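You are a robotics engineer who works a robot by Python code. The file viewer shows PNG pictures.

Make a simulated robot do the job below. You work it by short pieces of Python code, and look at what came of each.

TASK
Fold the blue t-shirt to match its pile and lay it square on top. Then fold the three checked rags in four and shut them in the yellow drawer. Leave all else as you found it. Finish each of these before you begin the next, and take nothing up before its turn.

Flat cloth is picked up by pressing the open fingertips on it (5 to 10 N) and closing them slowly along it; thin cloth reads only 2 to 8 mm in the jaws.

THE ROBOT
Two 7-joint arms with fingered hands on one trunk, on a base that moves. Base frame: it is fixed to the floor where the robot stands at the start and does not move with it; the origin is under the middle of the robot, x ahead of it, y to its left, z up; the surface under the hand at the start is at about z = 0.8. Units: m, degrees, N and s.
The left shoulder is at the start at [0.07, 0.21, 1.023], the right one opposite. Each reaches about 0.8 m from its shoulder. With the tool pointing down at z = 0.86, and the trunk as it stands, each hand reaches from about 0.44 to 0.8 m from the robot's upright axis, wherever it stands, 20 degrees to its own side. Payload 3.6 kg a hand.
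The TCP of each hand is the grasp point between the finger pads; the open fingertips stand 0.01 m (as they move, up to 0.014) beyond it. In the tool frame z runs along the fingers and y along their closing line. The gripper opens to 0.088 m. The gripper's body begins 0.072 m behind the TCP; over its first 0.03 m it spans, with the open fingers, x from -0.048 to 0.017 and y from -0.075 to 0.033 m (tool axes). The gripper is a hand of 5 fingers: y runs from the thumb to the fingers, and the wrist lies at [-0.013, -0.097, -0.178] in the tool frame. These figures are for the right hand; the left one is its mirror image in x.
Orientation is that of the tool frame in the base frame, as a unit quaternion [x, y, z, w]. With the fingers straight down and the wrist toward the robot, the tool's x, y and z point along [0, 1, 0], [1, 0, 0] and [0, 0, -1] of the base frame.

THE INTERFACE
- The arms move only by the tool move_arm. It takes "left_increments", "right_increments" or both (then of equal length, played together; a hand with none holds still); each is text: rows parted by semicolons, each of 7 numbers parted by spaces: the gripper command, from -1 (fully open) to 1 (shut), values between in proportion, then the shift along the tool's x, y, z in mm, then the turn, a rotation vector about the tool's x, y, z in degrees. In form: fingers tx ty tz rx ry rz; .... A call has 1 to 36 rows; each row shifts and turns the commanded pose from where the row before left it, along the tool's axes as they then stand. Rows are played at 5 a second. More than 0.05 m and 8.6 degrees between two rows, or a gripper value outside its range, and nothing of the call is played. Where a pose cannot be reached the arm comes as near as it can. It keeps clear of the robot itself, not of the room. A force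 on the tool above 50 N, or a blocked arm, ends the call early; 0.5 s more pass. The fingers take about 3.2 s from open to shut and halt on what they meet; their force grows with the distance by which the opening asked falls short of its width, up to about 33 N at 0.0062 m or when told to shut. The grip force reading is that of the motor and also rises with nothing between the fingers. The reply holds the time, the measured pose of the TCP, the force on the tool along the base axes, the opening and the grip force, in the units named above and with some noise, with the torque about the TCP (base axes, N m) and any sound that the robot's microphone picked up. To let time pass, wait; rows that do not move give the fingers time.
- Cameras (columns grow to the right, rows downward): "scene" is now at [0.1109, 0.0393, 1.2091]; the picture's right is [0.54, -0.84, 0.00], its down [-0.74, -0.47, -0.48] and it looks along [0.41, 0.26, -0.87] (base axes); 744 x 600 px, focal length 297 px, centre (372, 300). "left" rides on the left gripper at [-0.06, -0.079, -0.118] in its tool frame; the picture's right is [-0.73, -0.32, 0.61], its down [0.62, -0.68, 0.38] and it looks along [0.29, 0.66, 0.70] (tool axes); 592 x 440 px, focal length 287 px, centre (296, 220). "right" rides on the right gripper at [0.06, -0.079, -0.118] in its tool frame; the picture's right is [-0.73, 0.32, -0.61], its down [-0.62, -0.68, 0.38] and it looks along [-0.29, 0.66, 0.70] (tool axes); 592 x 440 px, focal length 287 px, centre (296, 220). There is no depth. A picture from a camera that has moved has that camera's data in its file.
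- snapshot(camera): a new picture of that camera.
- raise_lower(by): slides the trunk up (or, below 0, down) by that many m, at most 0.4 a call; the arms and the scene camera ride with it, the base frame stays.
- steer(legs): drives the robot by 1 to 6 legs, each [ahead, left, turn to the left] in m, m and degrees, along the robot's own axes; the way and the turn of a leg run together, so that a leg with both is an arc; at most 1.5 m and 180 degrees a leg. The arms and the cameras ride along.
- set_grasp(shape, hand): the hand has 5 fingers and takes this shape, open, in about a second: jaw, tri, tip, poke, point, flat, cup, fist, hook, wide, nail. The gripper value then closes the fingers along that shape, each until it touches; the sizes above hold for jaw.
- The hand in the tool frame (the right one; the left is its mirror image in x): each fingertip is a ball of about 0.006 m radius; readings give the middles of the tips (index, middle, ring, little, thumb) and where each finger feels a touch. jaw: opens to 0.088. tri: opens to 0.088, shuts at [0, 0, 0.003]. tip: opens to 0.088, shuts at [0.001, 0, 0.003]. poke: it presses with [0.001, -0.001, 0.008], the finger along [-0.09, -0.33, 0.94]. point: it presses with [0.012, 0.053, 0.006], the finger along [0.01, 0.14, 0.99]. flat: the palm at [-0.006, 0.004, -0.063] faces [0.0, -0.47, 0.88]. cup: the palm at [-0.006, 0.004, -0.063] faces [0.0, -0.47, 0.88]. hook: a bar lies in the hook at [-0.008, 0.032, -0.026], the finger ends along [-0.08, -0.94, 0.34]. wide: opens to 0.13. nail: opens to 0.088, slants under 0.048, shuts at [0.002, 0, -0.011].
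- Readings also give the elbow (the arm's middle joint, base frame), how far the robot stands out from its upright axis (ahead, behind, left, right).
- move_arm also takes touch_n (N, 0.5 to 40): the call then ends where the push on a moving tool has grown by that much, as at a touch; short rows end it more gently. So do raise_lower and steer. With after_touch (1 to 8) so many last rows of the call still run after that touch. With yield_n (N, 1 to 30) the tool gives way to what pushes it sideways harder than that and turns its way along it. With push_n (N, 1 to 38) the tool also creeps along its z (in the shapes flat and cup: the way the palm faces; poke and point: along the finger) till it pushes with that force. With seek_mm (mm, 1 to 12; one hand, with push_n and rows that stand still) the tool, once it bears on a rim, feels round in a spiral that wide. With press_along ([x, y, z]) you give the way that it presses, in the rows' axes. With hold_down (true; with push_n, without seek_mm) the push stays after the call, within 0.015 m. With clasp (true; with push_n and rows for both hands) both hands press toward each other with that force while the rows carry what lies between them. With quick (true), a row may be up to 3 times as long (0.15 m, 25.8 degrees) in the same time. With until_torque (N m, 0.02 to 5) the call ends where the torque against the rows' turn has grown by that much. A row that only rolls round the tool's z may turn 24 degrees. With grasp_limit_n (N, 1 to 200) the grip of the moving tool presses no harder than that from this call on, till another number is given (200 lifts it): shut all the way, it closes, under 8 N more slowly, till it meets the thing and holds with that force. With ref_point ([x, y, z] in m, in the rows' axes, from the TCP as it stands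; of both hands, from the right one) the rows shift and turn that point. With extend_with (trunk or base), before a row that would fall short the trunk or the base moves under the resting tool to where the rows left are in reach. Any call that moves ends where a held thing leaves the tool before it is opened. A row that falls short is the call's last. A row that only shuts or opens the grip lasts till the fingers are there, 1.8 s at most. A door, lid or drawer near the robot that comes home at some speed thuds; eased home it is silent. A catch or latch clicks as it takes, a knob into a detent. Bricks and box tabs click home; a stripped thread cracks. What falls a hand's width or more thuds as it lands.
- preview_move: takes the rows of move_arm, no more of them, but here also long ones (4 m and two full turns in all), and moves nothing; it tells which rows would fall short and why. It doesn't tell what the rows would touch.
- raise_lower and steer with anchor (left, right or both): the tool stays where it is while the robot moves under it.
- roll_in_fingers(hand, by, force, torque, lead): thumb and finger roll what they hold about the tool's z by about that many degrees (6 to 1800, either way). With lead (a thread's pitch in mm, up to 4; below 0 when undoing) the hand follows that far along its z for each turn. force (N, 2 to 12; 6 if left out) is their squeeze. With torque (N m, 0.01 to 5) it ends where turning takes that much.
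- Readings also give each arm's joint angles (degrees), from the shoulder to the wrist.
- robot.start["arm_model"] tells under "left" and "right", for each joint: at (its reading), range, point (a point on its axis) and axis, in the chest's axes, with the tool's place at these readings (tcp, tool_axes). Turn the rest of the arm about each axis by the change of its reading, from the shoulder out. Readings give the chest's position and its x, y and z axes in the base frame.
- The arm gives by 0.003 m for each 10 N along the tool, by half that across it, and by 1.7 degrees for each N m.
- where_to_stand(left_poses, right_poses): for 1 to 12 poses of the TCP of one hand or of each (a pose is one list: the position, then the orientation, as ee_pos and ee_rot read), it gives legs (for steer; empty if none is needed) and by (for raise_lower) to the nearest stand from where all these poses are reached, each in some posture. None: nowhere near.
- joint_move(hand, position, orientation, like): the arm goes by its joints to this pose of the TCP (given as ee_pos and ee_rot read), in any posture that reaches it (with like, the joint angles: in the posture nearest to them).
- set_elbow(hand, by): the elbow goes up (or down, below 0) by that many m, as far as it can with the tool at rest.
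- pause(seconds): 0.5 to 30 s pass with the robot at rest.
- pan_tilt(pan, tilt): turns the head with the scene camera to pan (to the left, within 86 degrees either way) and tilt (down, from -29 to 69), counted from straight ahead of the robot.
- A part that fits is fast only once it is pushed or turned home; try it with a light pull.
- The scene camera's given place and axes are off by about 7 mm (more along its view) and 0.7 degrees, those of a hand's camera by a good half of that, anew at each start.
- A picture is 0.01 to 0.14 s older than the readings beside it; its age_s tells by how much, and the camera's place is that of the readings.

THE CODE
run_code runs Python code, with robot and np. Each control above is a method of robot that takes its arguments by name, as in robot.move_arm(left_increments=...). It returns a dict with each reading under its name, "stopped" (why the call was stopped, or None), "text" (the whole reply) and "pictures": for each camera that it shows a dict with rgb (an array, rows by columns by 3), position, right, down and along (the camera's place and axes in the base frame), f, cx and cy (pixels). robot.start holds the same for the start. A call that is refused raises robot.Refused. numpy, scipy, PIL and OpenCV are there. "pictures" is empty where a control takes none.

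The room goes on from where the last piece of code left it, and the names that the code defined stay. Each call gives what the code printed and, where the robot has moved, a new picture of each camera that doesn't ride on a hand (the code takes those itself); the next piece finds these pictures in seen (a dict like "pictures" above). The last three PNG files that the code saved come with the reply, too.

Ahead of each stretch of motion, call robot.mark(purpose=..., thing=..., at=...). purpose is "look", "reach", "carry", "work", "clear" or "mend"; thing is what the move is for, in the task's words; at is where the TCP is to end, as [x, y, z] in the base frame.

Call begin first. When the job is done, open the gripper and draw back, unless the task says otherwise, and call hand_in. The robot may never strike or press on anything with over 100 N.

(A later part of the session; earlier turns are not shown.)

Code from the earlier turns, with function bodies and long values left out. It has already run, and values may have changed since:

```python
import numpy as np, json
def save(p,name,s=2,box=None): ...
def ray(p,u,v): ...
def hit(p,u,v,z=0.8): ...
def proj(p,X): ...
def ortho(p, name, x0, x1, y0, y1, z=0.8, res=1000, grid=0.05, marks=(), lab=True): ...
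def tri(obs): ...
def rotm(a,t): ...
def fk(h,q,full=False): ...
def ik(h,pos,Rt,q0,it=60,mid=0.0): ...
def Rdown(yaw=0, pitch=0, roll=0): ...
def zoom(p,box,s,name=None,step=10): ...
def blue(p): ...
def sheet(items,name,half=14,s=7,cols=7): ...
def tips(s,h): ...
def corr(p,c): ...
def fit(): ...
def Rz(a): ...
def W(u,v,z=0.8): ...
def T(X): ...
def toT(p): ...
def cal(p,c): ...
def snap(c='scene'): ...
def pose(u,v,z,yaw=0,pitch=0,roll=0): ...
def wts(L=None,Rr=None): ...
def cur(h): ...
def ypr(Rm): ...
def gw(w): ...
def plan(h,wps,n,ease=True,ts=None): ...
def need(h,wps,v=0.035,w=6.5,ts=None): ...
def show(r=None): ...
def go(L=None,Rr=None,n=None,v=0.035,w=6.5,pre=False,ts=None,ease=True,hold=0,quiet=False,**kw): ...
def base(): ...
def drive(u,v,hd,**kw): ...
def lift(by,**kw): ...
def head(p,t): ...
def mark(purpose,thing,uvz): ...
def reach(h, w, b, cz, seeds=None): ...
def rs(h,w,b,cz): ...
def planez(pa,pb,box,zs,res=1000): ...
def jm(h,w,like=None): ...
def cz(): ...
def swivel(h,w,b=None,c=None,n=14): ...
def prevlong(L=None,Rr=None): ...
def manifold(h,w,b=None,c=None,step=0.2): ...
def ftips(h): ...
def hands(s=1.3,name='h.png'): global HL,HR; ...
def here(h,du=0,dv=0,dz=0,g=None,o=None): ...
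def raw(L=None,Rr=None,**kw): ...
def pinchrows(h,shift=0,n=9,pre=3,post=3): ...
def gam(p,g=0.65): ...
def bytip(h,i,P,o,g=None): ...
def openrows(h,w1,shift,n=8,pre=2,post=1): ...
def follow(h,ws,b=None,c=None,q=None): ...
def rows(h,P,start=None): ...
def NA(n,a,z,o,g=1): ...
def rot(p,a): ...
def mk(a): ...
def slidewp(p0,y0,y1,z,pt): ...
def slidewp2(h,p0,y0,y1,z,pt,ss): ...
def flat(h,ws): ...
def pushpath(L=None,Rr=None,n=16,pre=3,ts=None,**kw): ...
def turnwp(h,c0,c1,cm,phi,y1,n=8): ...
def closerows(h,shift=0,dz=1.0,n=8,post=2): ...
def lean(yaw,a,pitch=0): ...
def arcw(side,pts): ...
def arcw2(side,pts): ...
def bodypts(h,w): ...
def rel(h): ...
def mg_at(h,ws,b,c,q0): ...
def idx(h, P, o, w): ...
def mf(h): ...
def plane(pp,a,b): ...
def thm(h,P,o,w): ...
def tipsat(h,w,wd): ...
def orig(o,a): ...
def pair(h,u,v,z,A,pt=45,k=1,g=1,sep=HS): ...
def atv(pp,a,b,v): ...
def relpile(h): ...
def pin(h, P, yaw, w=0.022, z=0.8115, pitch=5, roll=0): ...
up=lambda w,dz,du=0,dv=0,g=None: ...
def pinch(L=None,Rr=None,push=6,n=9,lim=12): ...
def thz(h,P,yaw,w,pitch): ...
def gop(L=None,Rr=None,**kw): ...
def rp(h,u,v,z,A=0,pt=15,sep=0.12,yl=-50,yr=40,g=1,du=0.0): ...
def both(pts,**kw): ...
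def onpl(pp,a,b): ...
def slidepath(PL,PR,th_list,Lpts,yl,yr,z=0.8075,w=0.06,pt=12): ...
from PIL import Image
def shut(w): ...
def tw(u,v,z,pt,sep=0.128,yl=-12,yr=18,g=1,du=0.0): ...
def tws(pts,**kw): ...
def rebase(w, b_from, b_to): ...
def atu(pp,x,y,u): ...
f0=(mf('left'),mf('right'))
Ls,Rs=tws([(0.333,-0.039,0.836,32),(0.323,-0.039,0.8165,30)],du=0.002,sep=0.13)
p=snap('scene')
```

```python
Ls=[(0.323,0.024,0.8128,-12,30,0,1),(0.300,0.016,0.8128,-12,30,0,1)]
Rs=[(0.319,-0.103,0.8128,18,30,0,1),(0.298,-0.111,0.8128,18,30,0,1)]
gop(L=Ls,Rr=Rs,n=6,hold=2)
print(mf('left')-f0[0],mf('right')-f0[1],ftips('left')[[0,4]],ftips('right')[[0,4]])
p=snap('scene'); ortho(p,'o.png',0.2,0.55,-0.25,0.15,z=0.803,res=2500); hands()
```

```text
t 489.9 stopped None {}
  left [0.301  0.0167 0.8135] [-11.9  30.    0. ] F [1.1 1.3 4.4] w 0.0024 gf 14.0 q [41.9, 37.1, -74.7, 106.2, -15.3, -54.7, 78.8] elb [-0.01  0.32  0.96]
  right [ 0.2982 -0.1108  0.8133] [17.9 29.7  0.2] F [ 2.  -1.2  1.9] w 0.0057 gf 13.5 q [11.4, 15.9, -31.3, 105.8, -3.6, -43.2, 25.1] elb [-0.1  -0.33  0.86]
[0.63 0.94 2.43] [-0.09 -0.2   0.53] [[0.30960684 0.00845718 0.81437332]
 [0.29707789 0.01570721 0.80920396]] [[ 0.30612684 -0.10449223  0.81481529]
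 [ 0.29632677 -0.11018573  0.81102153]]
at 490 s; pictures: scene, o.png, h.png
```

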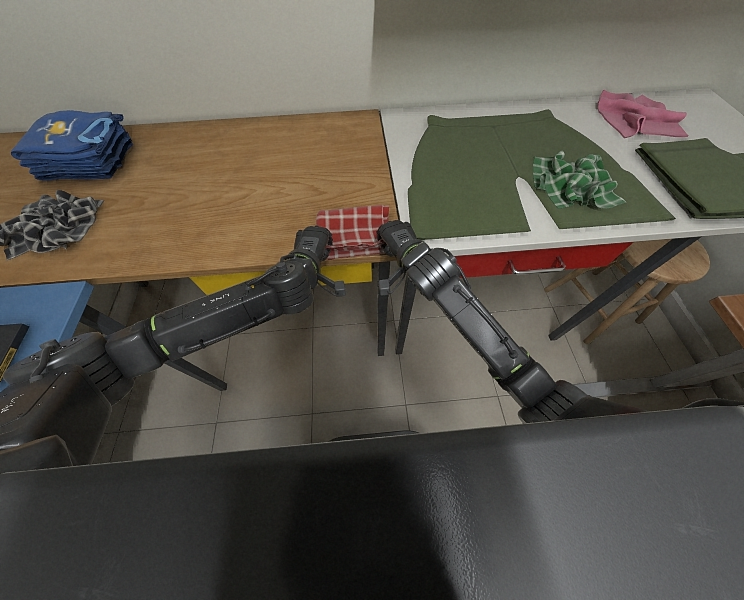

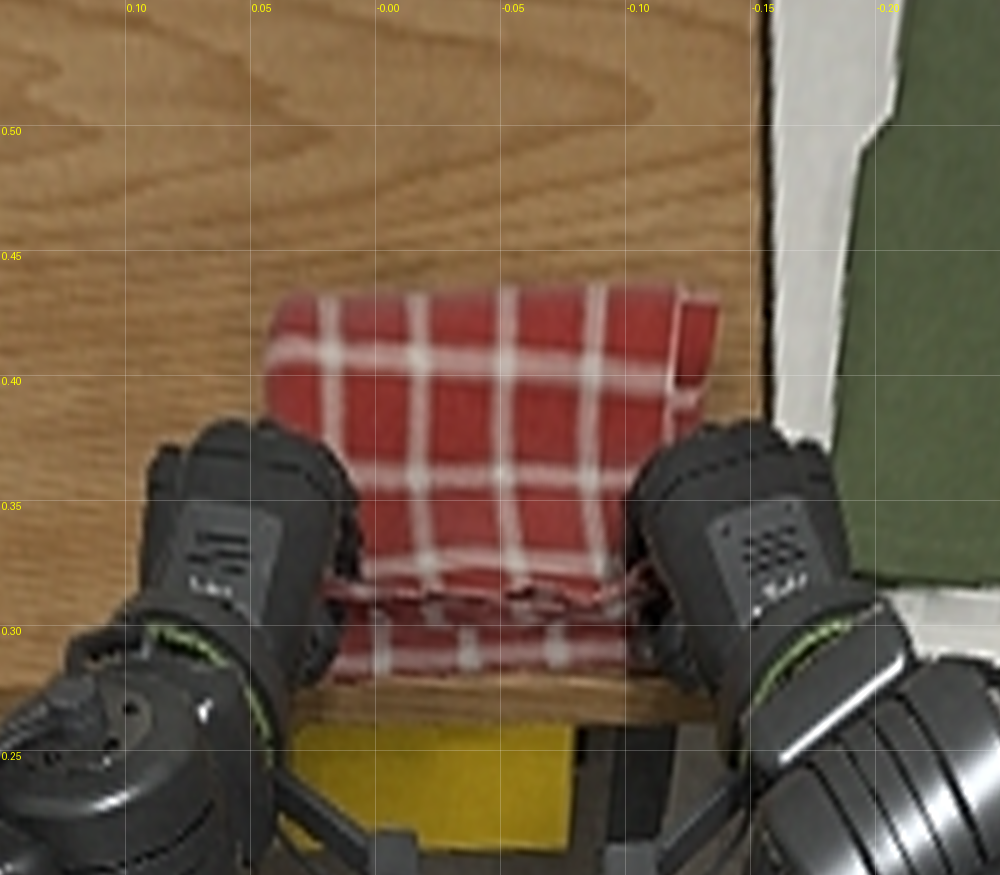

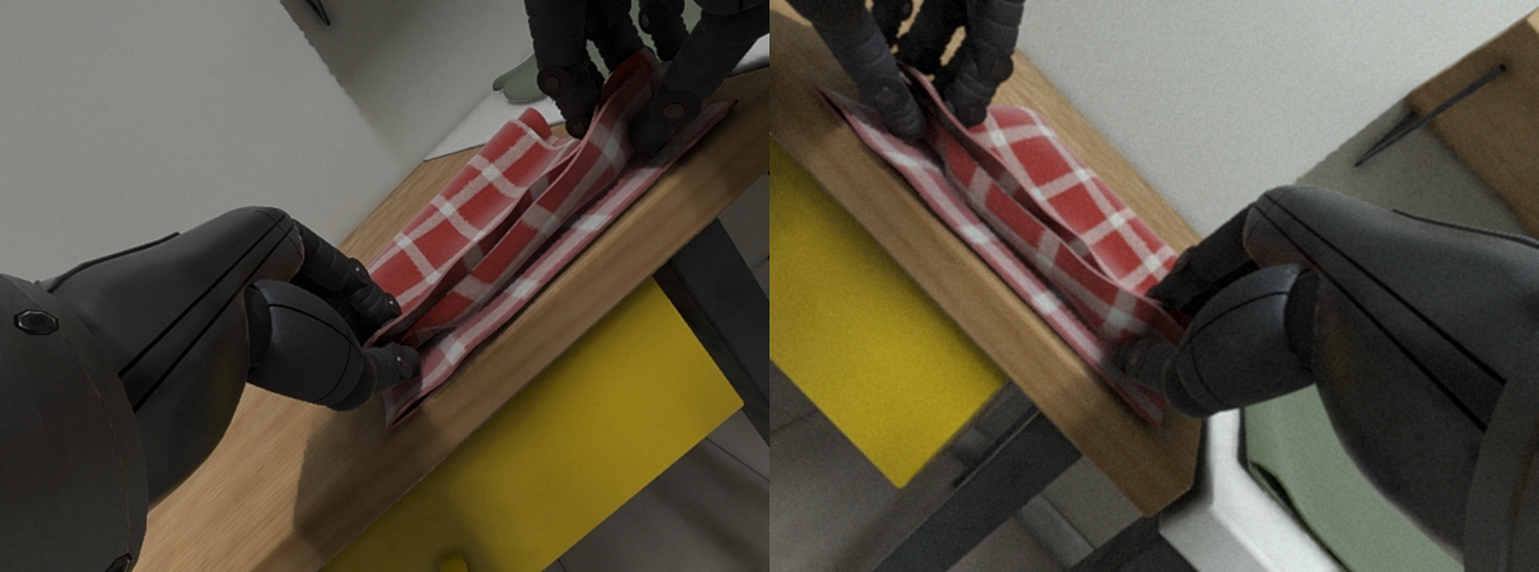

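```python
Ls=[(0.283,0.012,0.8128,-12,30,0,1),(0.272,0.010,0.8118,-12,32,0,1)]
Rs=[(0.281,-0.115,0.8120,18,30,0,1),(0.270,-0.117,0.8108,18,32,0,1)]
gop(L=Ls,Rr=Rs,n=5)
print(mf('left')-f0[0],mf('right')-f0[1],ftips('left')[[0,4]],ftips('right')[[0,4]])
p=snap('scene'); ortho(p,'o.png',0.2,0.55,-0.25,0.15,z=0.803,res=2500); hands()
```

```text
t 491.5 stopped None {}
  left [0.2712 0.0094 0.8133] [-11.8  31.9  -0.2] F [0.2 0.9 2.7] w 0.0024 gf 13.9 q [38.8, 38.1, -76.1, 111.4, -21.2, -58.4, 81.7] elb [-0.02  0.32  0.95]
  right [ 0.2695 -0.1171  0.8113] [18.  31.9 -0.1] F [ 2.6 -1.6  4.2] w 0.0057 gf 14.3 q [5.0, 17.3, -30.2, 111.3, -7.2, -40.8, 26.1] elb [-0.14 -0.34  0.86]
[-0.32  0.97  1.  ] [ 0.71 -0.54  2.8 ] [[0.27959095 0.0017774  0.81438188]
 [0.26736112 0.00832563 0.8088899 ]] [[ 0.27732821 -0.11072601  0.81316482]
 [ 0.26767904 -0.11638715  0.80895829]]
at 492 s; pictures: scene, o.png, h.png
```

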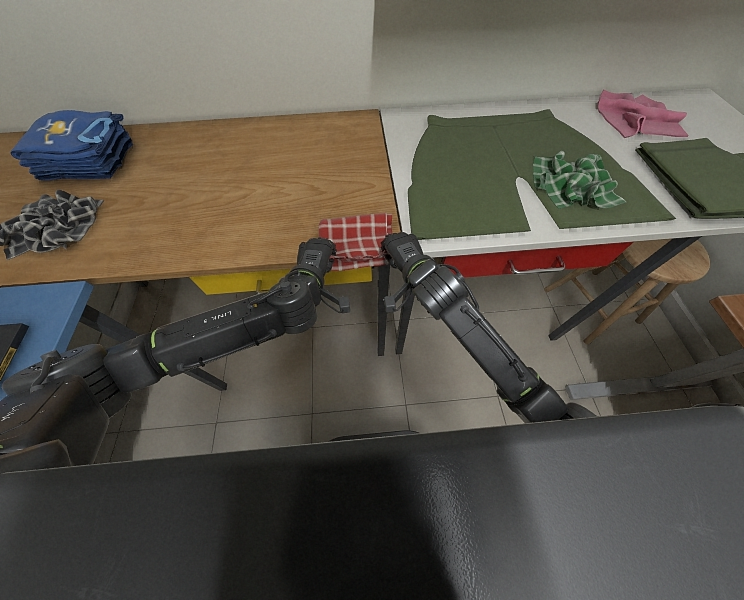

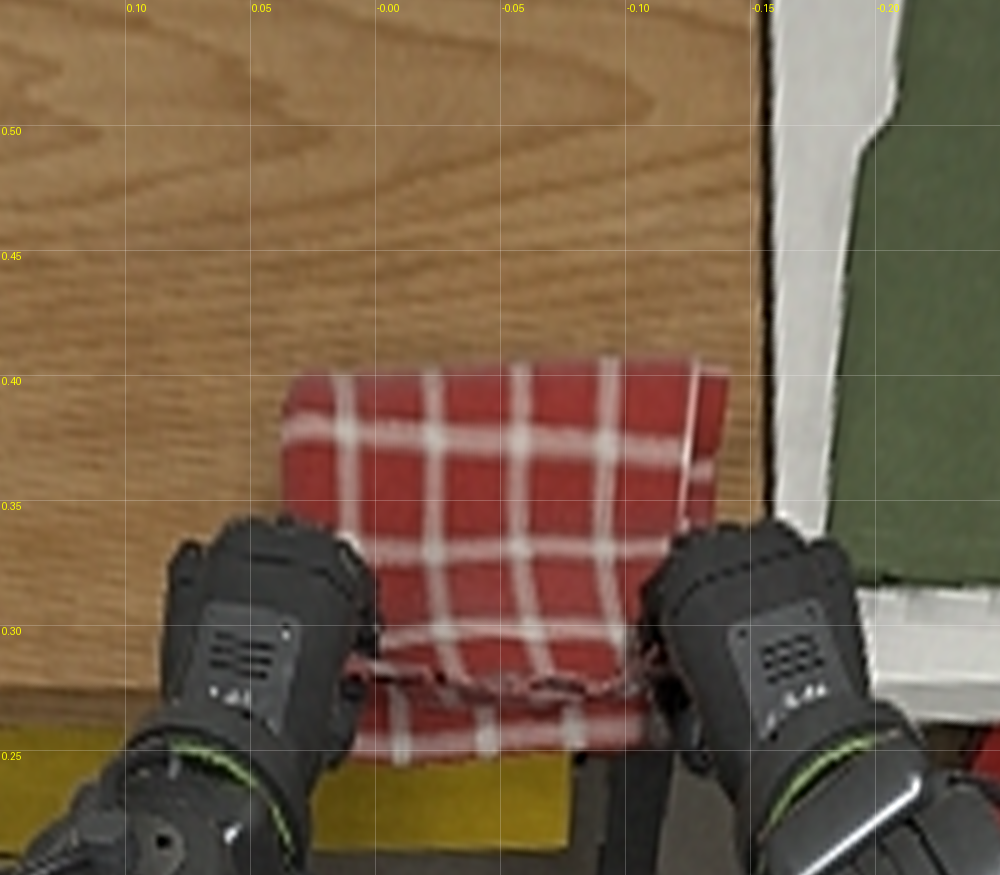

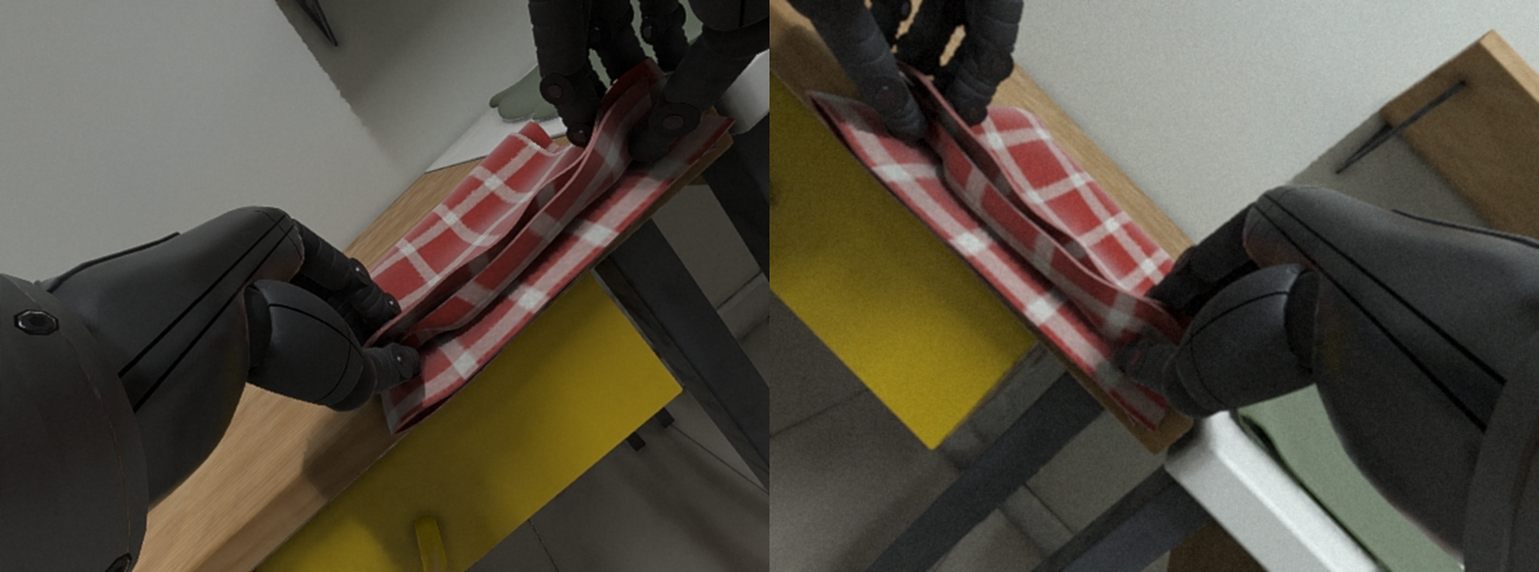

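```python
mark('clear','red checked rag',(0.21,0.03,0.85))
Ls=[thm('left',(0.266,0.009,0.8125),(-12,36,0),0.012),thm('left',(0.256,0.012,0.814),(-12,42,0),0.03),thm('left',(0.215,0.025,0.816),(-12,45,0),0.04)]
Rs=[thm('right',(0.266,-0.117,0.8125),(18,36,0),0.012),thm('right',(0.256,-0.12,0.814),(18,42,0),0.03),thm('right',(0.215,-0.133,0.816),(18,45,0),0.04)]
gop(L=Ls,Rr=Rs,n=12,ts=[0.3,0.65,1.0],ease=False)
p=snap('scene'); ortho(p,'o.png',0.2,0.55,-0.25,0.15,z=0.803,res=2500); hands()
```

```text
t 494.5 stopped None {}
  left [0.2311 0.0221 0.8374] [-12.3  44.8   0.4] F [0.4 0.9 2.1] w 0.0399 gf 0.1 q [30.0, 43.0, -76.1, 119.2, -44.5, -60.5, 90.8] elb [-0.06  0.34  0.94]
  right [ 0.2312 -0.1275  0.838 ] [17.9 45.   0.1] F [ 2.5 -1.6  1.5] w 0.0393 gf 0.0 q [-8.6, 16.0, -24.4, 119.0, -17.7, -24.9, 28.2] elb [-0.2  -0.34  0.85]
at 495 s; pictures: scene, o.png, h.png
```

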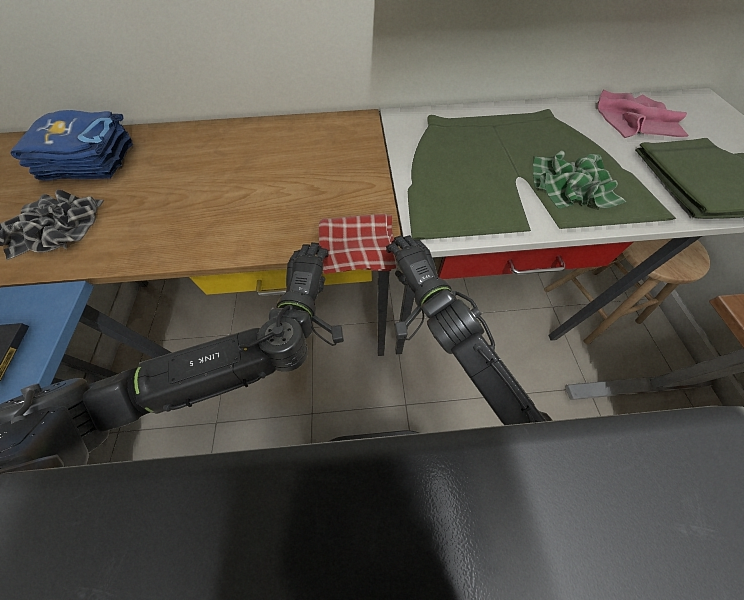

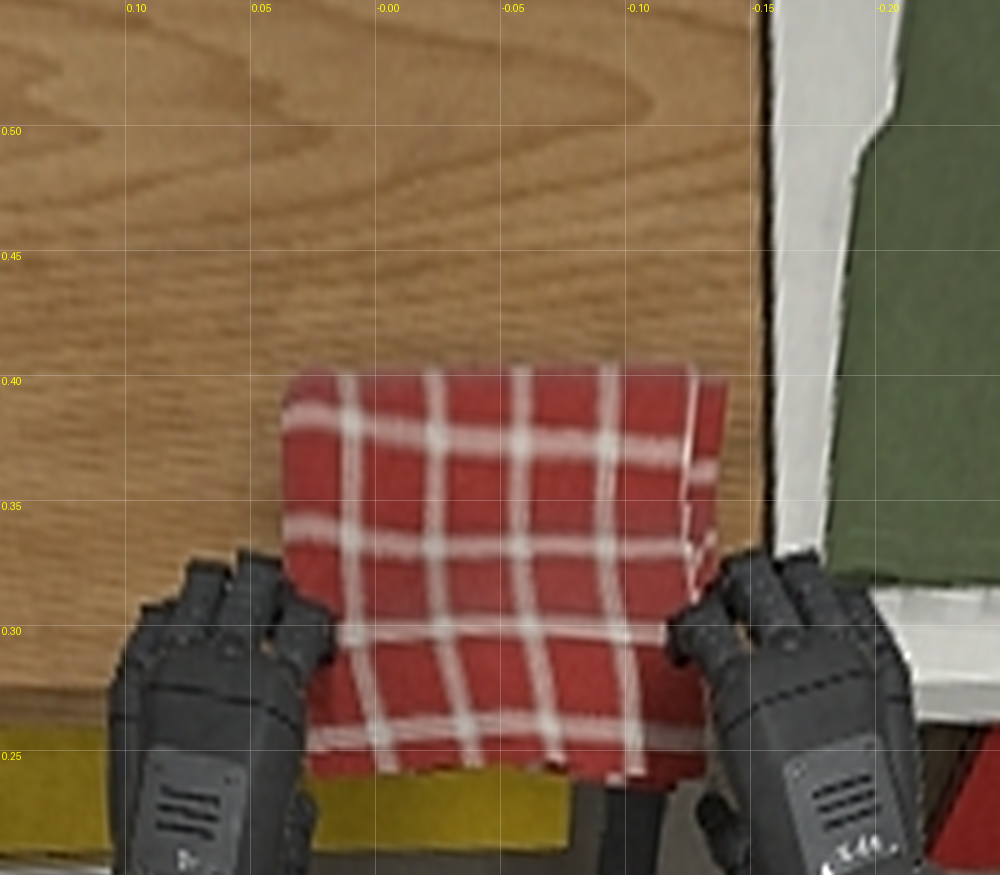

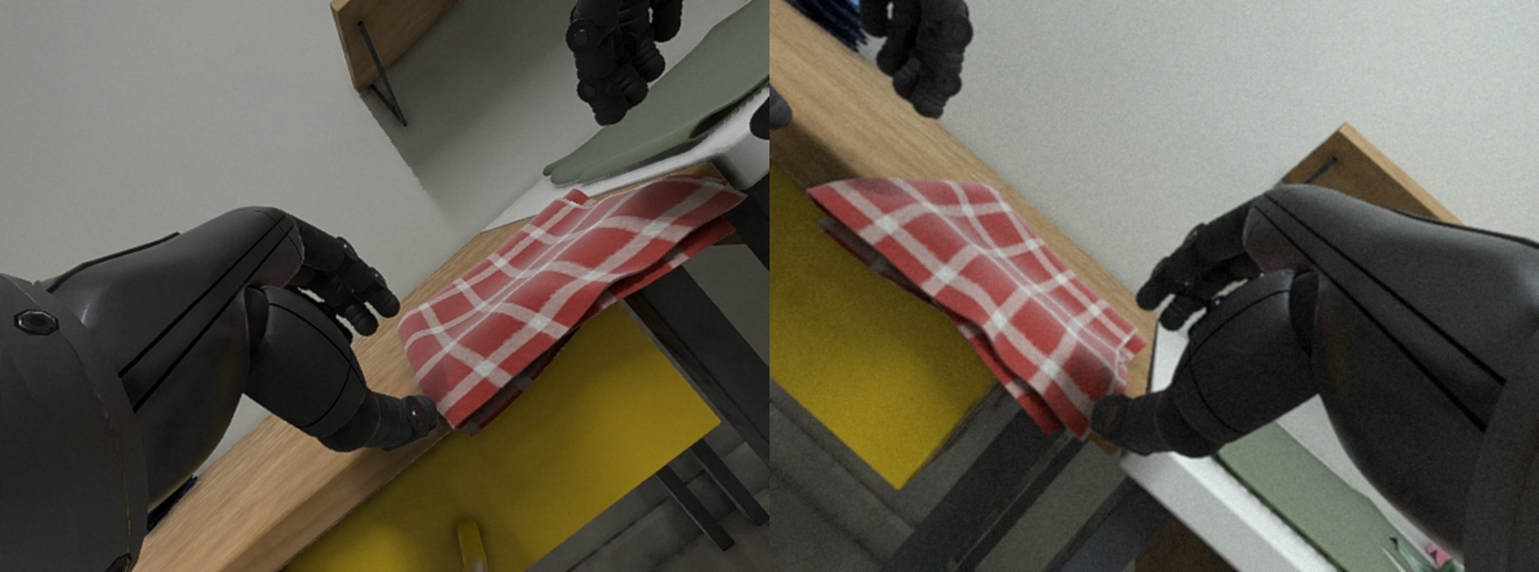

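```python
p0=snap('scene')
mark('look','green checked rag',(0.47,-0.64,0.85))
head(-48,42)
p=snap('scene'); PG1=p
c=proj(p,np.array([0.47,-0.64,0.81])); print(c)
zoom(p,(int(c[0])-65,int(c[1])-50,int(c[0])+65,int(c[1])+50),9,'a.png')
Image.fromarray(p['rgb']).resize((1488,1200),Image.LANCZOS).save('s.png')
print(hit(p0,567,390,0.03),hit(p0,690,380,0.03))
```

```text
(array([344.14814728, 258.358967  ]), np.float64(0.9610110311846413))
Traceback (most recent call last):
  File "code199", line 6, in <module>
    zoom(p,(int(c[0])-65,int(c[1])-50,int(c[0])+65,int(c[1])+50),9,'a.png')
            ~~~^^^^^^
TypeError: only length-1 arrays can be converted to Python scalars
at 496 s; pictures: scene
```

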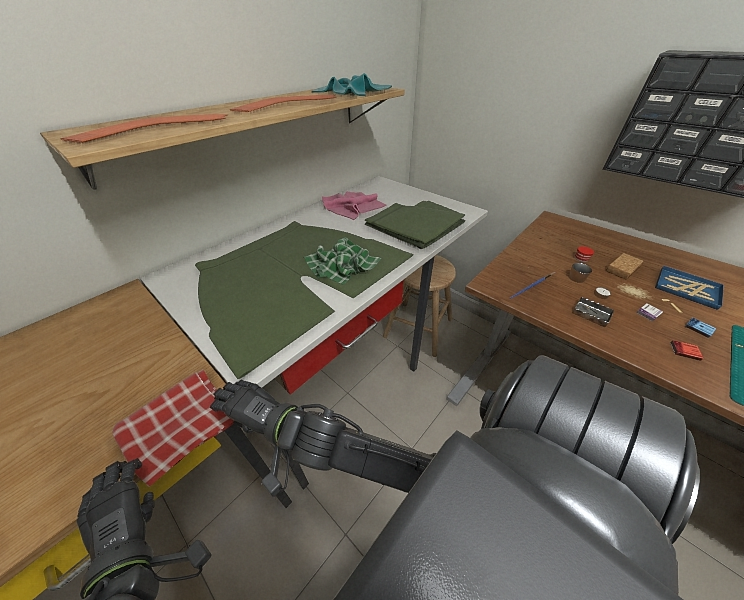

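```python
c=proj(p,np.array([0.47,-0.64,0.81]))[0]
zoom(p,(int(c[0])-55,int(c[1])-40,int(c[0])+55,int(c[1])+40),11,'a.png')
for nm,x,y,z in [('foot',455,400,0.03),('foot2',495,345,0.03),('corner',466,287,0.8),('edge',744,435,0.8),('back',545,211,0.8),('cup',580,280,0.8),('shelfL',72,160,1.15),('shelfLb',42,133,1.15),('wleg',415,370,0)]:
    print(nm,np.round(hit(p,x,y,z),3))
print(tri([(p,72,160),(PG1,72,160)]) if False else '')
```

```text
foot [ 0.067 -0.914  0.03 ]
foot2 [ 0.077 -1.359  0.03 ]
corner [ 0.109 -0.785  0.8  ]
edge [-0.483 -0.748  0.8  ]
back [ 0.113 -1.428  0.8  ]
cup [-0.125 -1.039  0.8  ]
shelfL [ 0.824 -0.177  1.15 ]
shelfLb [ 1.185 -0.174  1.15 ]
wleg [ 0.322 -0.941  0.   ]
at 496 s; pictures: a.png
```

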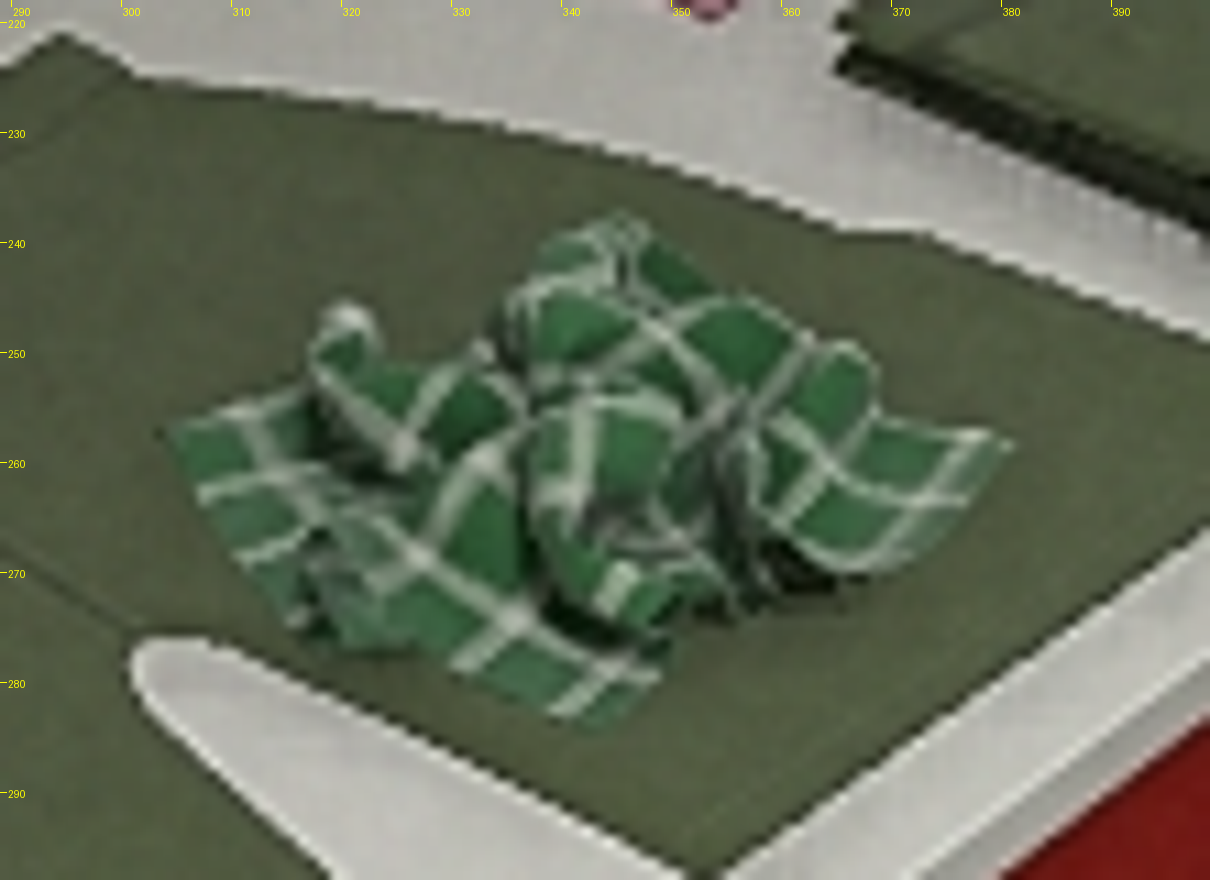

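```python
B2=(-0.19,-0.42,-18); b0=base()
lt=(0.27,-0.52,0.90,-25,35,0,gw(0.04)); rt=(0.26,-0.70,0.90,0,35,0,gw(0.04))
l,r=rebase(lt,b0,B2),rebase(rt,b0,B2); print(np.round(l,3),np.round(r,3))
for c in (1.151,1.22):
    follow('left',[lt,(0.40,-0.57,0.825,-25,35,0,0),(0.42,-0.55,1.12,-25,35,0,0)],b=B2,c=c)
    follow('right',[rt,(0.40,-0.68,0.825,5,35,0,0),(0.40,-0.72,1.12,5,35,0,0)],b=B2,c=c)
```

```text
[ 2.09e-01 -8.00e-03  9.00e-01 -6.80e+00  3.50e+01  0.00e+00  9.10e-02] [ 0.255 -0.182  0.9   18.2   35.     0.     0.091]
   left [0.27, -0.52, 0.9, -25.0, 35.0, 0.0] [  5  16 -40 131 -27 -66  39] err 0.000 mg 13 elb [ 0.01 -0.19  0.86] wr [ 0.11 -0.43  0.99]
   left [0.4, -0.57, 0.825, -25.0, 35.0, 0.0] [ 22  12 -40  94 -25 -45  50] err 0.000 mg 35 elb [ 0.08 -0.24  0.88] wr [ 0.24 -0.48  0.92]
   left [0.42, -0.55, 1.12, -25.0, 35.0, 0.0] [ 77  32 -63 109  22 -76  61] err 0.000 mg 4 elb [ 0.24 -0.19  1.1 ] wr [ 0.26 -0.46  1.21]
   right [0.26, -0.7, 0.9, 0.0, 35.0, 0.0] [  8  33 -26 126   5 -48  31] err 0.000 mg 17 elb [-0.18 -0.81  0.89] wr [ 0.08 -0.71  0.99]
   right [0.4, -0.68, 0.825, 5.0, 35.0, 0.0] [ 29  20 -39  86   8 -27  26] err 0.000 mg 43 elb [-0.06 -0.78  0.9 ] wr [ 0.22 -0.71  0.92]
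   right [0.4, -0.72, 1.12, 5.0, 35.0, 0.0] [ 70  37 -51 100  40 -55  34] err 0.000 mg 26 elb [-0.01 -0.88  1.08] wr [ 0.22 -0.75  1.21]
   left [0.27, -0.52, 0.9, -25.0, 35.0, 0.0] [  6  24 -48 121 -35 -59  57] err 0.000 mg 22 elb [ 0.02 -0.16  0.94] wr [ 0.11 -0.43  0.99]
   left [0.4, -0.57, 0.825, -25.0, 35.0, 0.0] [ 23  13 -47  81 -37 -38  68] err 0.000 mg 36 elb [ 0.08 -0.24  0.95] wr [ 0.24 -0.48  0.92]
   left [0.42, -0.55, 1.12, -25.0, 35.0, 0.0] [ 57  27 -51 110   8 -74  52] err 0.000 mg 6 elb [ 0.21 -0.2   1.08] wr [ 0.26 -0.46  1.21]
   right [0.26, -0.7, 0.9, 0.0, 35.0, 0.0] [  2  30 -27 117  -2 -36  31] err 0.000 mg 26 elb [-0.2  -0.79  0.95] wr [ 0.08 -0.71  0.99]
   right [0.4, -0.68, 0.825, 5.0, 35.0, 0.0] [ 27  17 -40  73   2 -15  29] err 0.000 mg 39 elb [-0.06 -0.76  0.96] wr [ 0.22 -0.71  0.92]
   right [0.4, -0.72, 1.12, 5.0, 35.0, 0.0] [ 58  36 -48 101  33 -50  33] err 0.000 mg 30 elb [-0.02 -0.87  1.1 ] wr [ 0.22 -0.75  1.21]
at 496 s; pictures: none, as the robot has not moved
```

```python
mark('reach','green checked rag',(0.26,-0.62,0.91))
lift(0.07)
B2=(-0.2,-0.40,-20)
drive(*B2)
head(2,52)
p=snap('scene'); PG2=p
ortho(p,'o.png',0.25,0.65,-0.85,-0.42,z=0.812,res=2500); hands(); show()
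```

```text
chest [-0.2408, -0.1017, 1.222] None
base [ -0.194  -0.396 -20.9  ] None [0.52, 0.27, 0.47, 0.35]
t 501.7 stopped None {}
  left [ 0.2876 -0.4979  0.9072] [-33.4  44.8   0.5] F [0.8 1.  1.8] w 0.0399 gf 0.1 q [30.8, 43.1, -77.1, 119.1, -44.5, -61.0, 91.4] elb [ 0.13 -0.09  1.02]
  right [ 0.2334 -0.6375  0.9075] [-3.1 45.   0. ] F [ 1.  -2.6  0.9] w 0.0393 gf 0.0 q [-8.6, 16.5, -24.7, 119.0, -18.4, -25.0, 29.2] elb [-0.25 -0.68  0.92]
at 502 s; pictures: scene, o.png, h.png
```

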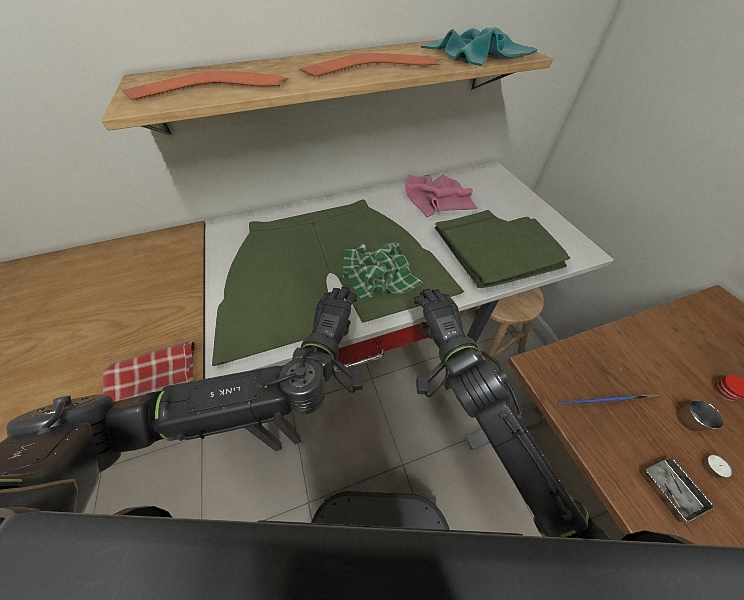

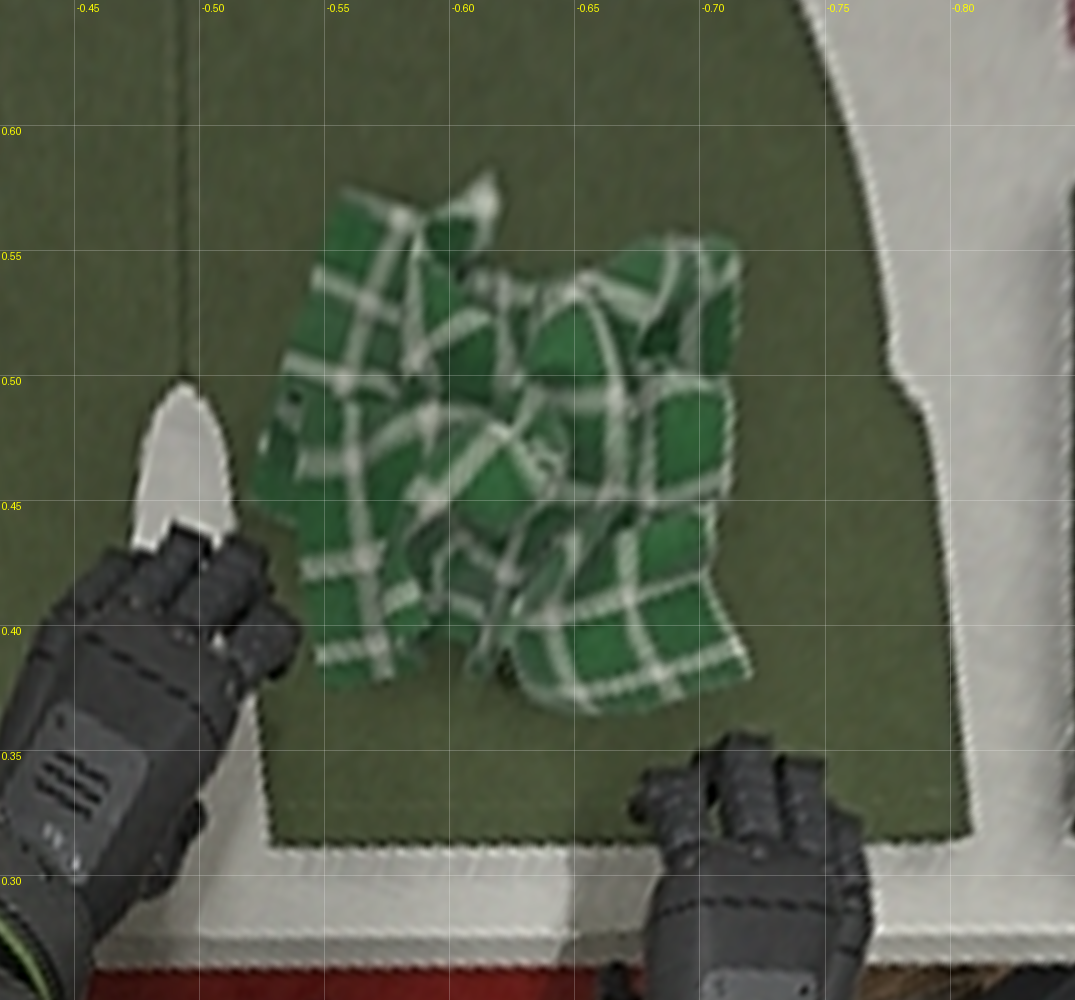

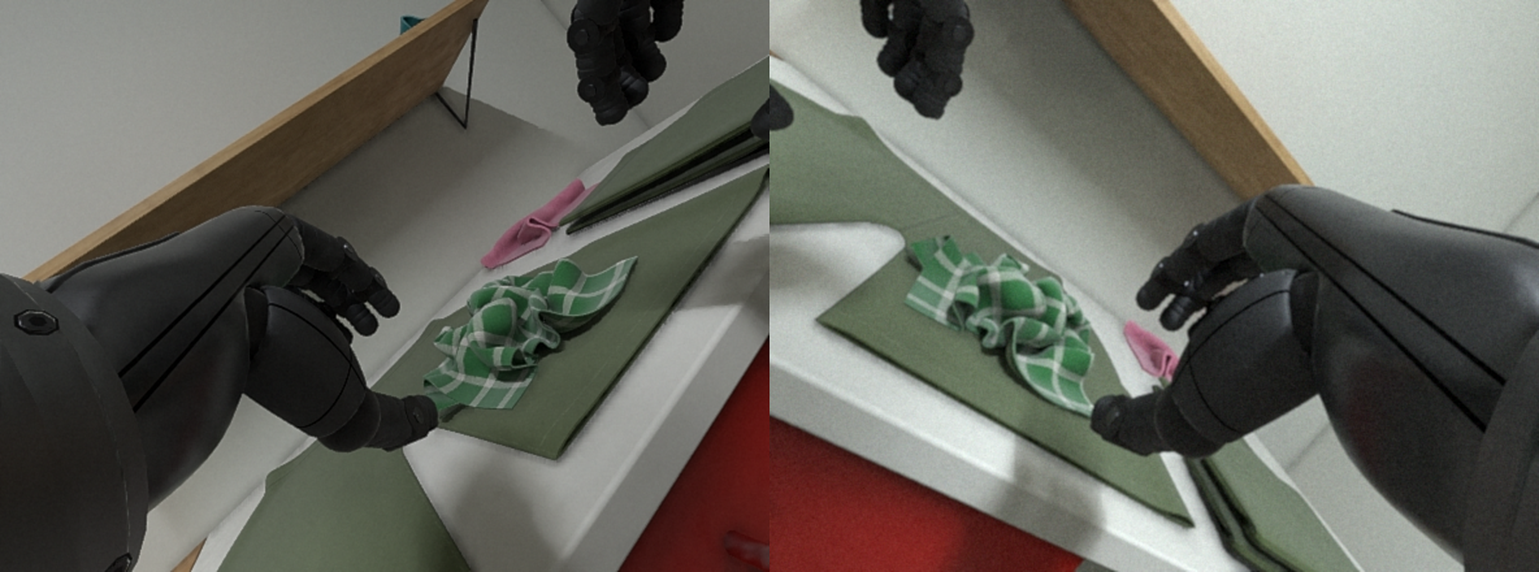

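```python
zoom(HL,(315,185,505,330),7,'a.png'); zoom(HR,(95,170,265,330),7,'b.png')
```

```text
at 502 s; pictures: a.png, b.png
```

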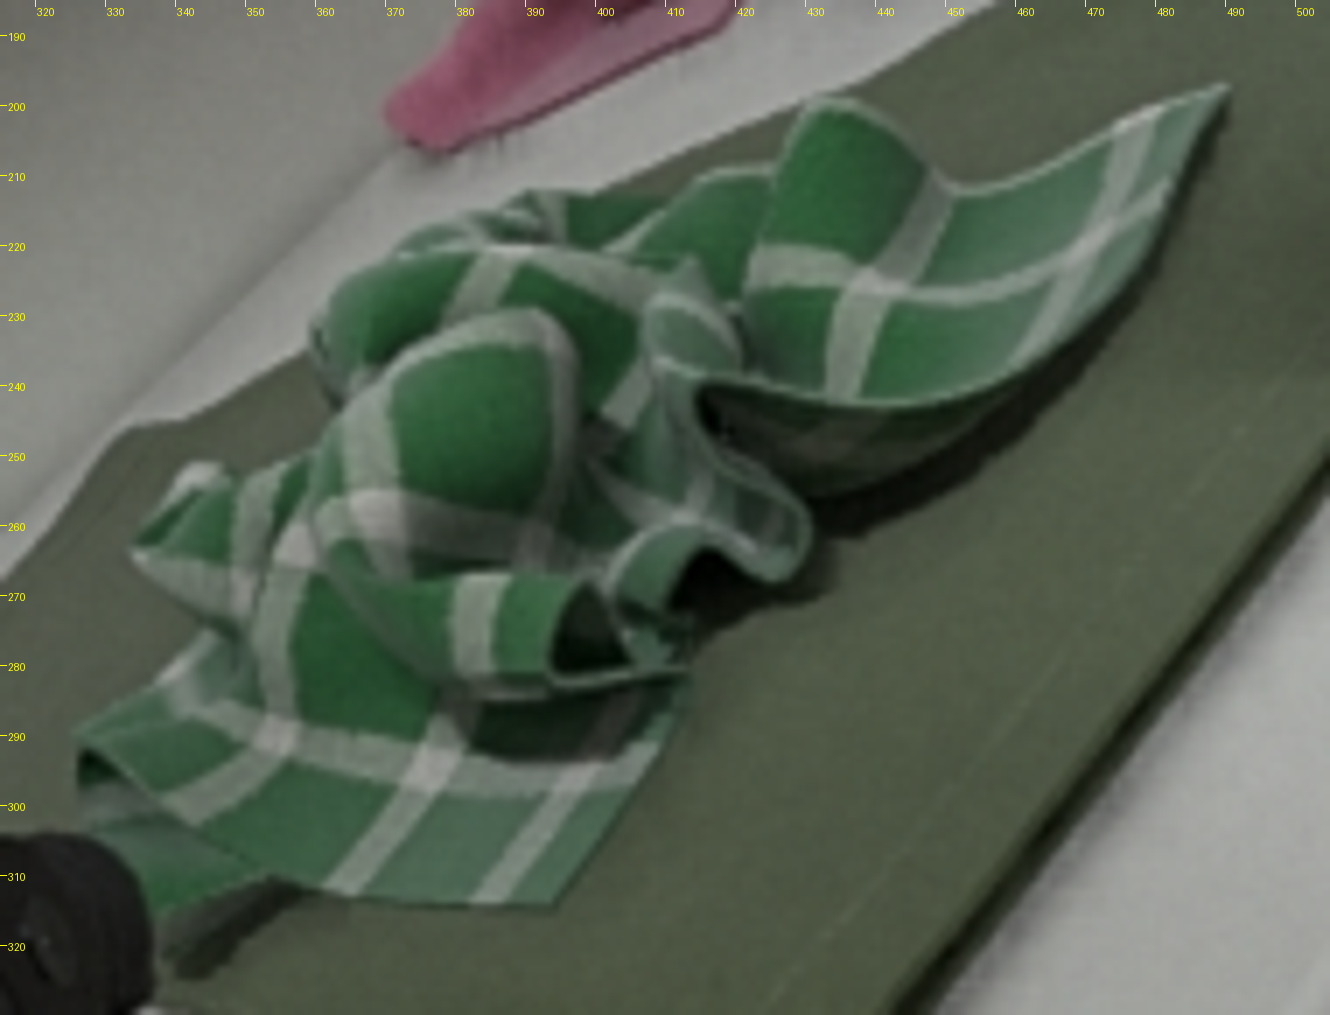

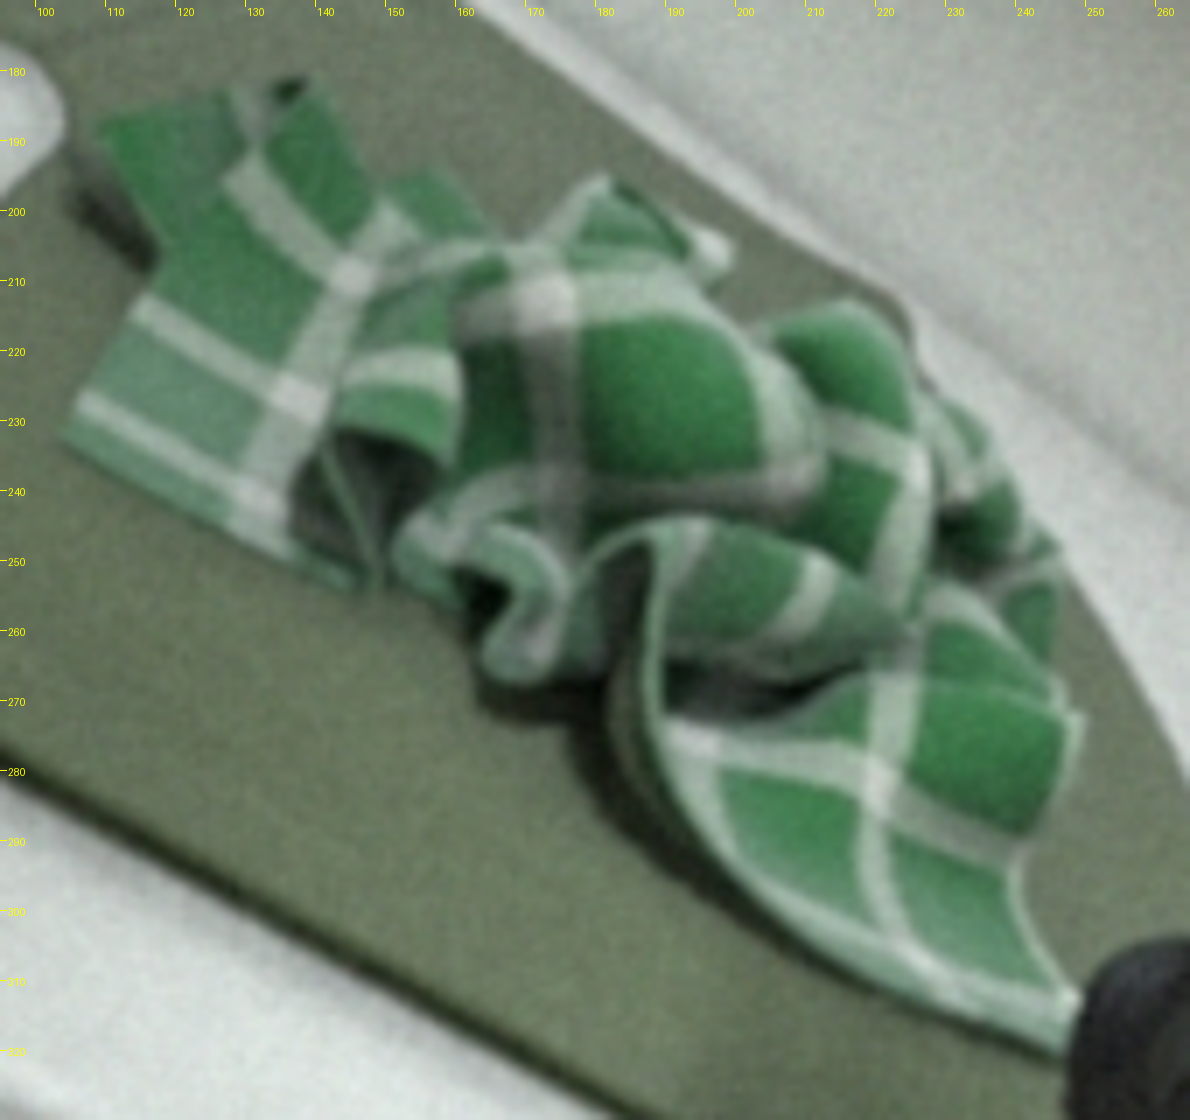

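```python
def curve3(pa,A,pb,B):
    B=np.array(B,float); t=np.linspace(0,len(B)-1,200)
    Bd=np.c_[np.interp(t,range(len(B)),B[:,0]),np.interp(t,range(len(B)),B[:,1])]
    out=[]
    for a in A:
        best=None
        for b in Bd:
            X,e=tri([(pa,*a),(pb,*b)]); s=sum(np.linalg.norm(x) for x in e)
            if best is None or s<best[0]: best=(s,X,b)
        print(a,np.round(best[1],3),np.round(best[2]),round(best[0],1)); out.append(best[1])
    return np.array(out)
for nm,l,r in [('A',(394,314.5),(103.5,232.5)),('Afold',(413,281),(147,255)),('Apleat top',(394,281),(141,231)),('Apleat top2',(398,267),(158,236)),('arch',(414,240),(189,246)),('Rarch',(432,199),(248,272)),('Lpleat',(326,291),(139,181)),('cross',(470,221),(226,306)),('cross2',(438,225),(221,281)),('hem',(430,352),(38,246))]:
    print(nm,tri([(HL,*l),(HR,*r)]))
print('B',tri([(HL,490,197),(PG2,*proj(PG2,np.array([0.38,-0.72,0.812]))[0])]))
print('shorts',tri([(HL,557/1.3,459/1.3),(HR,(817-770)/1.3,320/1.3)]))
```

```text
A (array([ 0.3681124 , -0.54752923,  0.80985614]), [array([1.5, 1.7]), array([ 1.8, -1.5])])
Afold (array([ 0.37894924, -0.58724769,  0.81018534]), [array([2.4, 2.4]), array([ 2.4, -2.4])])
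Apleat top (array([ 0.37172335, -0.5695603 ,  0.82795691]), [array([1.6, 1.7]), array([ 1.7, -1.6])])
Apleat top2 (array([ 0.3758727 , -0.58348653,  0.8317477 ]), [array([1.9, 2. ]), array([ 2. , -1.9])])
arch (array([ 0.36823487, -0.60983727,  0.8420874 ]), [array([1.1, 1.1]), array([ 1.1, -1.1])])
Rarch (array([ 0.40886387, -0.68534183,  0.84283317]), [array([1.2, 1.1]), array([ 1. , -1.2])])
Lpleat (array([ 0.4532073 , -0.5324625 ,  0.84251584]), [array([1.2, 1.5]), array([ 1.4, -1.3])])
cross (array([ 0.38207527, -0.68236268,  0.80678429]), [array([1.3, 1.1]), array([ 1.1, -1.3])])
cross2 (array([ 0.40560355, -0.66691348,  0.81823568]), [array([1.7, 1.6]), array([ 1.5, -1.7])])
hem (array([ 0.30818013, -0.52967371,  0.80685667]), [array([2.2, 2.4]), array([ 2.8, -1.9])])
B (array([ 0.38165694, -0.72114249,  0.80967635]), [array([-0.1,  0. ]), array([0., 0.])])
shorts (array([ 0.30933333, -0.52879022,  0.80591483]), [array([2.6, 2.9]), array([ 3.4, -2.3])])
at 502 s; pictures: none, as the robot has not moved
```

```python
def curve3(pa,A,pb,B,res=1.4):
    B=np.array(B,float); t=np.linspace(0,len(B)-1,200)
    Bd=np.c_[np.interp(t,range(len(B)),B[:,0]),np.interp(t,range(len(B)),B[:,1])]
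    out=[]
    for a in A:
        best=None
        for b in Bd:
            X,e=tri([(pa,*a),(pb,*b)]); s=abs(e[0][1]-res)
            if best is None or s<best[0]: best=(s,X,b)
        print(a,np.round(best[1],3),np.round(best[2]),round(best[0],1)); out.append(best[1])
    return np.array(out)
E=curve3(HL,[(414,240),(420,240),(430,242),(440,243),(450,242),(460,239),(470,231),(478,222),(485,208),(490,197)],HR,[(189,246),(188,255),(188,268),(190,282),(196,293),(205,303),(215,310),(228,315),(240,319),(247,321),(256,324)])
E2=curve3(HL,[(415,246),(420,252),(428,256),(430,263),(425,268),(416,263)],HR,[(184,247),(178,254),(175,264),(168,267),(164,263),(168,254),(163,250)])
```

```text
(414, 240) [ 0.369 -0.61   0.841] [189. 247.] 0.0
(420, 240) [ 0.364 -0.612  0.839] [188. 251.] 0.0
(430, 242) [ 0.363 -0.618  0.832] [188. 262.] 0.0
(440, 243) [ 0.709 -0.858  0.656] [242. 319.] 0.0
(450, 242) [ 0.355 -0.628  0.822] [190. 279.] 0.0
(460, 239) [ 0.35  -0.634  0.819] [193. 288.] 0.0
(470, 231) [ 0.327 -0.629  0.83 ] [193. 288.] 0.0
(478, 222) [ 0.302 -0.619  0.843] [190. 283.] 0.0
(485, 208) [ 0.376 -0.702  0.806] [240. 319.] 0.0
(490, 197) [ 0.264 -0.603  0.868] [188. 265.] 0.0
(415, 246) [ 0.369 -0.607  0.837] [183. 248.] 0.0
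(420, 252) [ 0.37  -0.607  0.829] [178. 255.] 0.0
(428, 256) [ 0.369 -0.611  0.821] [175. 263.] 0.0
(430, 263) [ 0.372 -0.609  0.814] [169. 266.] 0.0
(425, 268) [ 0.388 -0.611  0.807] [169. 267.] 0.0
(416, 263) [ 0.402 -0.614  0.81 ] [176. 261.] 0.0
at 502 s; pictures: none, as the robot has not moved
```

```python
oL=(-35,50,0); oR=(12,50,0)
Lw=[thm('left',(0.32,-0.565,0.85),oL,0.04),thm('left',(0.343,-0.603,0.8195),oL,0.04)]
Rw=[thm('right',(0.27,-0.68,0.865),oR,0.04),thm('right',(0.305,-0.70,0.84),oR,0.04)]
print(bodypts('left',Lw[1]))
follow('left',Lw); follow('right',Rw)
mark('reach','green checked rag',Lw[1][:3])
gop(L=Lw,Rr=Rw,v=0.025)
hands(); zoom(HL,(270,170,520,380),5,'a.png'); zoom(HR,(30,120,300,350),5,'b.png')
```

```text
{'cam': [0.205, -0.58, 0.857], 'wrist': [0.2, -0.487, 0.882], 'b0': [0.29, -0.507, 0.839], 'b1': [0.346, -0.547, 0.921], 'b2': [0.252, -0.56, 0.839], 'b3': [0.309, -0.6, 0.921], 'thumb_open': [0.34, -0.601, 0.818], 'index': [0.364, -0.624, 0.855], 'little': [0.379, -0.584, 0.865]}
   left [0.332, -0.573, 0.872, -35.0, 50.0, 0.0] [ 22  25 -61  95 -59 -42  93] err 0.000 mg 39 elb [ 0.1  -0.17  0.96] wr [ 0.18 -0.45  0.91]
   left [0.355, -0.611, 0.841, -35.0, 50.0, 0.0] [ 23  14 -56  79 -70 -35 100] err 0.000 mg 37 elb [ 0.09 -0.23  0.95] wr [ 0.2  -0.49  0.88]
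   right [0.284, -0.677, 0.887, 12.0, 50.0, 0.0] [ 10  32 -35  99  -1  -2  32] err 0.000 mg 45 elb [-0.19 -0.78  0.96] wr [ 0.09 -0.73  0.93]
   right [0.319, -0.697, 0.862, 12.0, 50.0, 0.0] [ 17  29 -38  85   0   5  33] err 0.000 mg 52 elb [-0.16 -0.78  0.96] wr [ 0.13 -0.75  0.9 ]
t 504.2 stopped None {}
  left [ 0.3546 -0.6119  0.8416] [-35.1  50.    0.2] F [0.4 1.  2.3] w 0.0399 gf 0.1 q [35.8, 19.3, -77.0, 79.2, -59.8, -47.9, 108.6] elb [ 0.14 -0.22  0.98]
  right [ 0.3195 -0.698   0.8619] [12.  50.1  0.1] F [ 0.1 -2.2  2.2] w 0.0393 gf 0.0 q [16.8, 29.4, -37.9, 85.4, -1.5, 5.5, 34.8] elb [-0.16 -0.78  0.96]
at 504 s; pictures: scene, h.png, a.png, b.png
```

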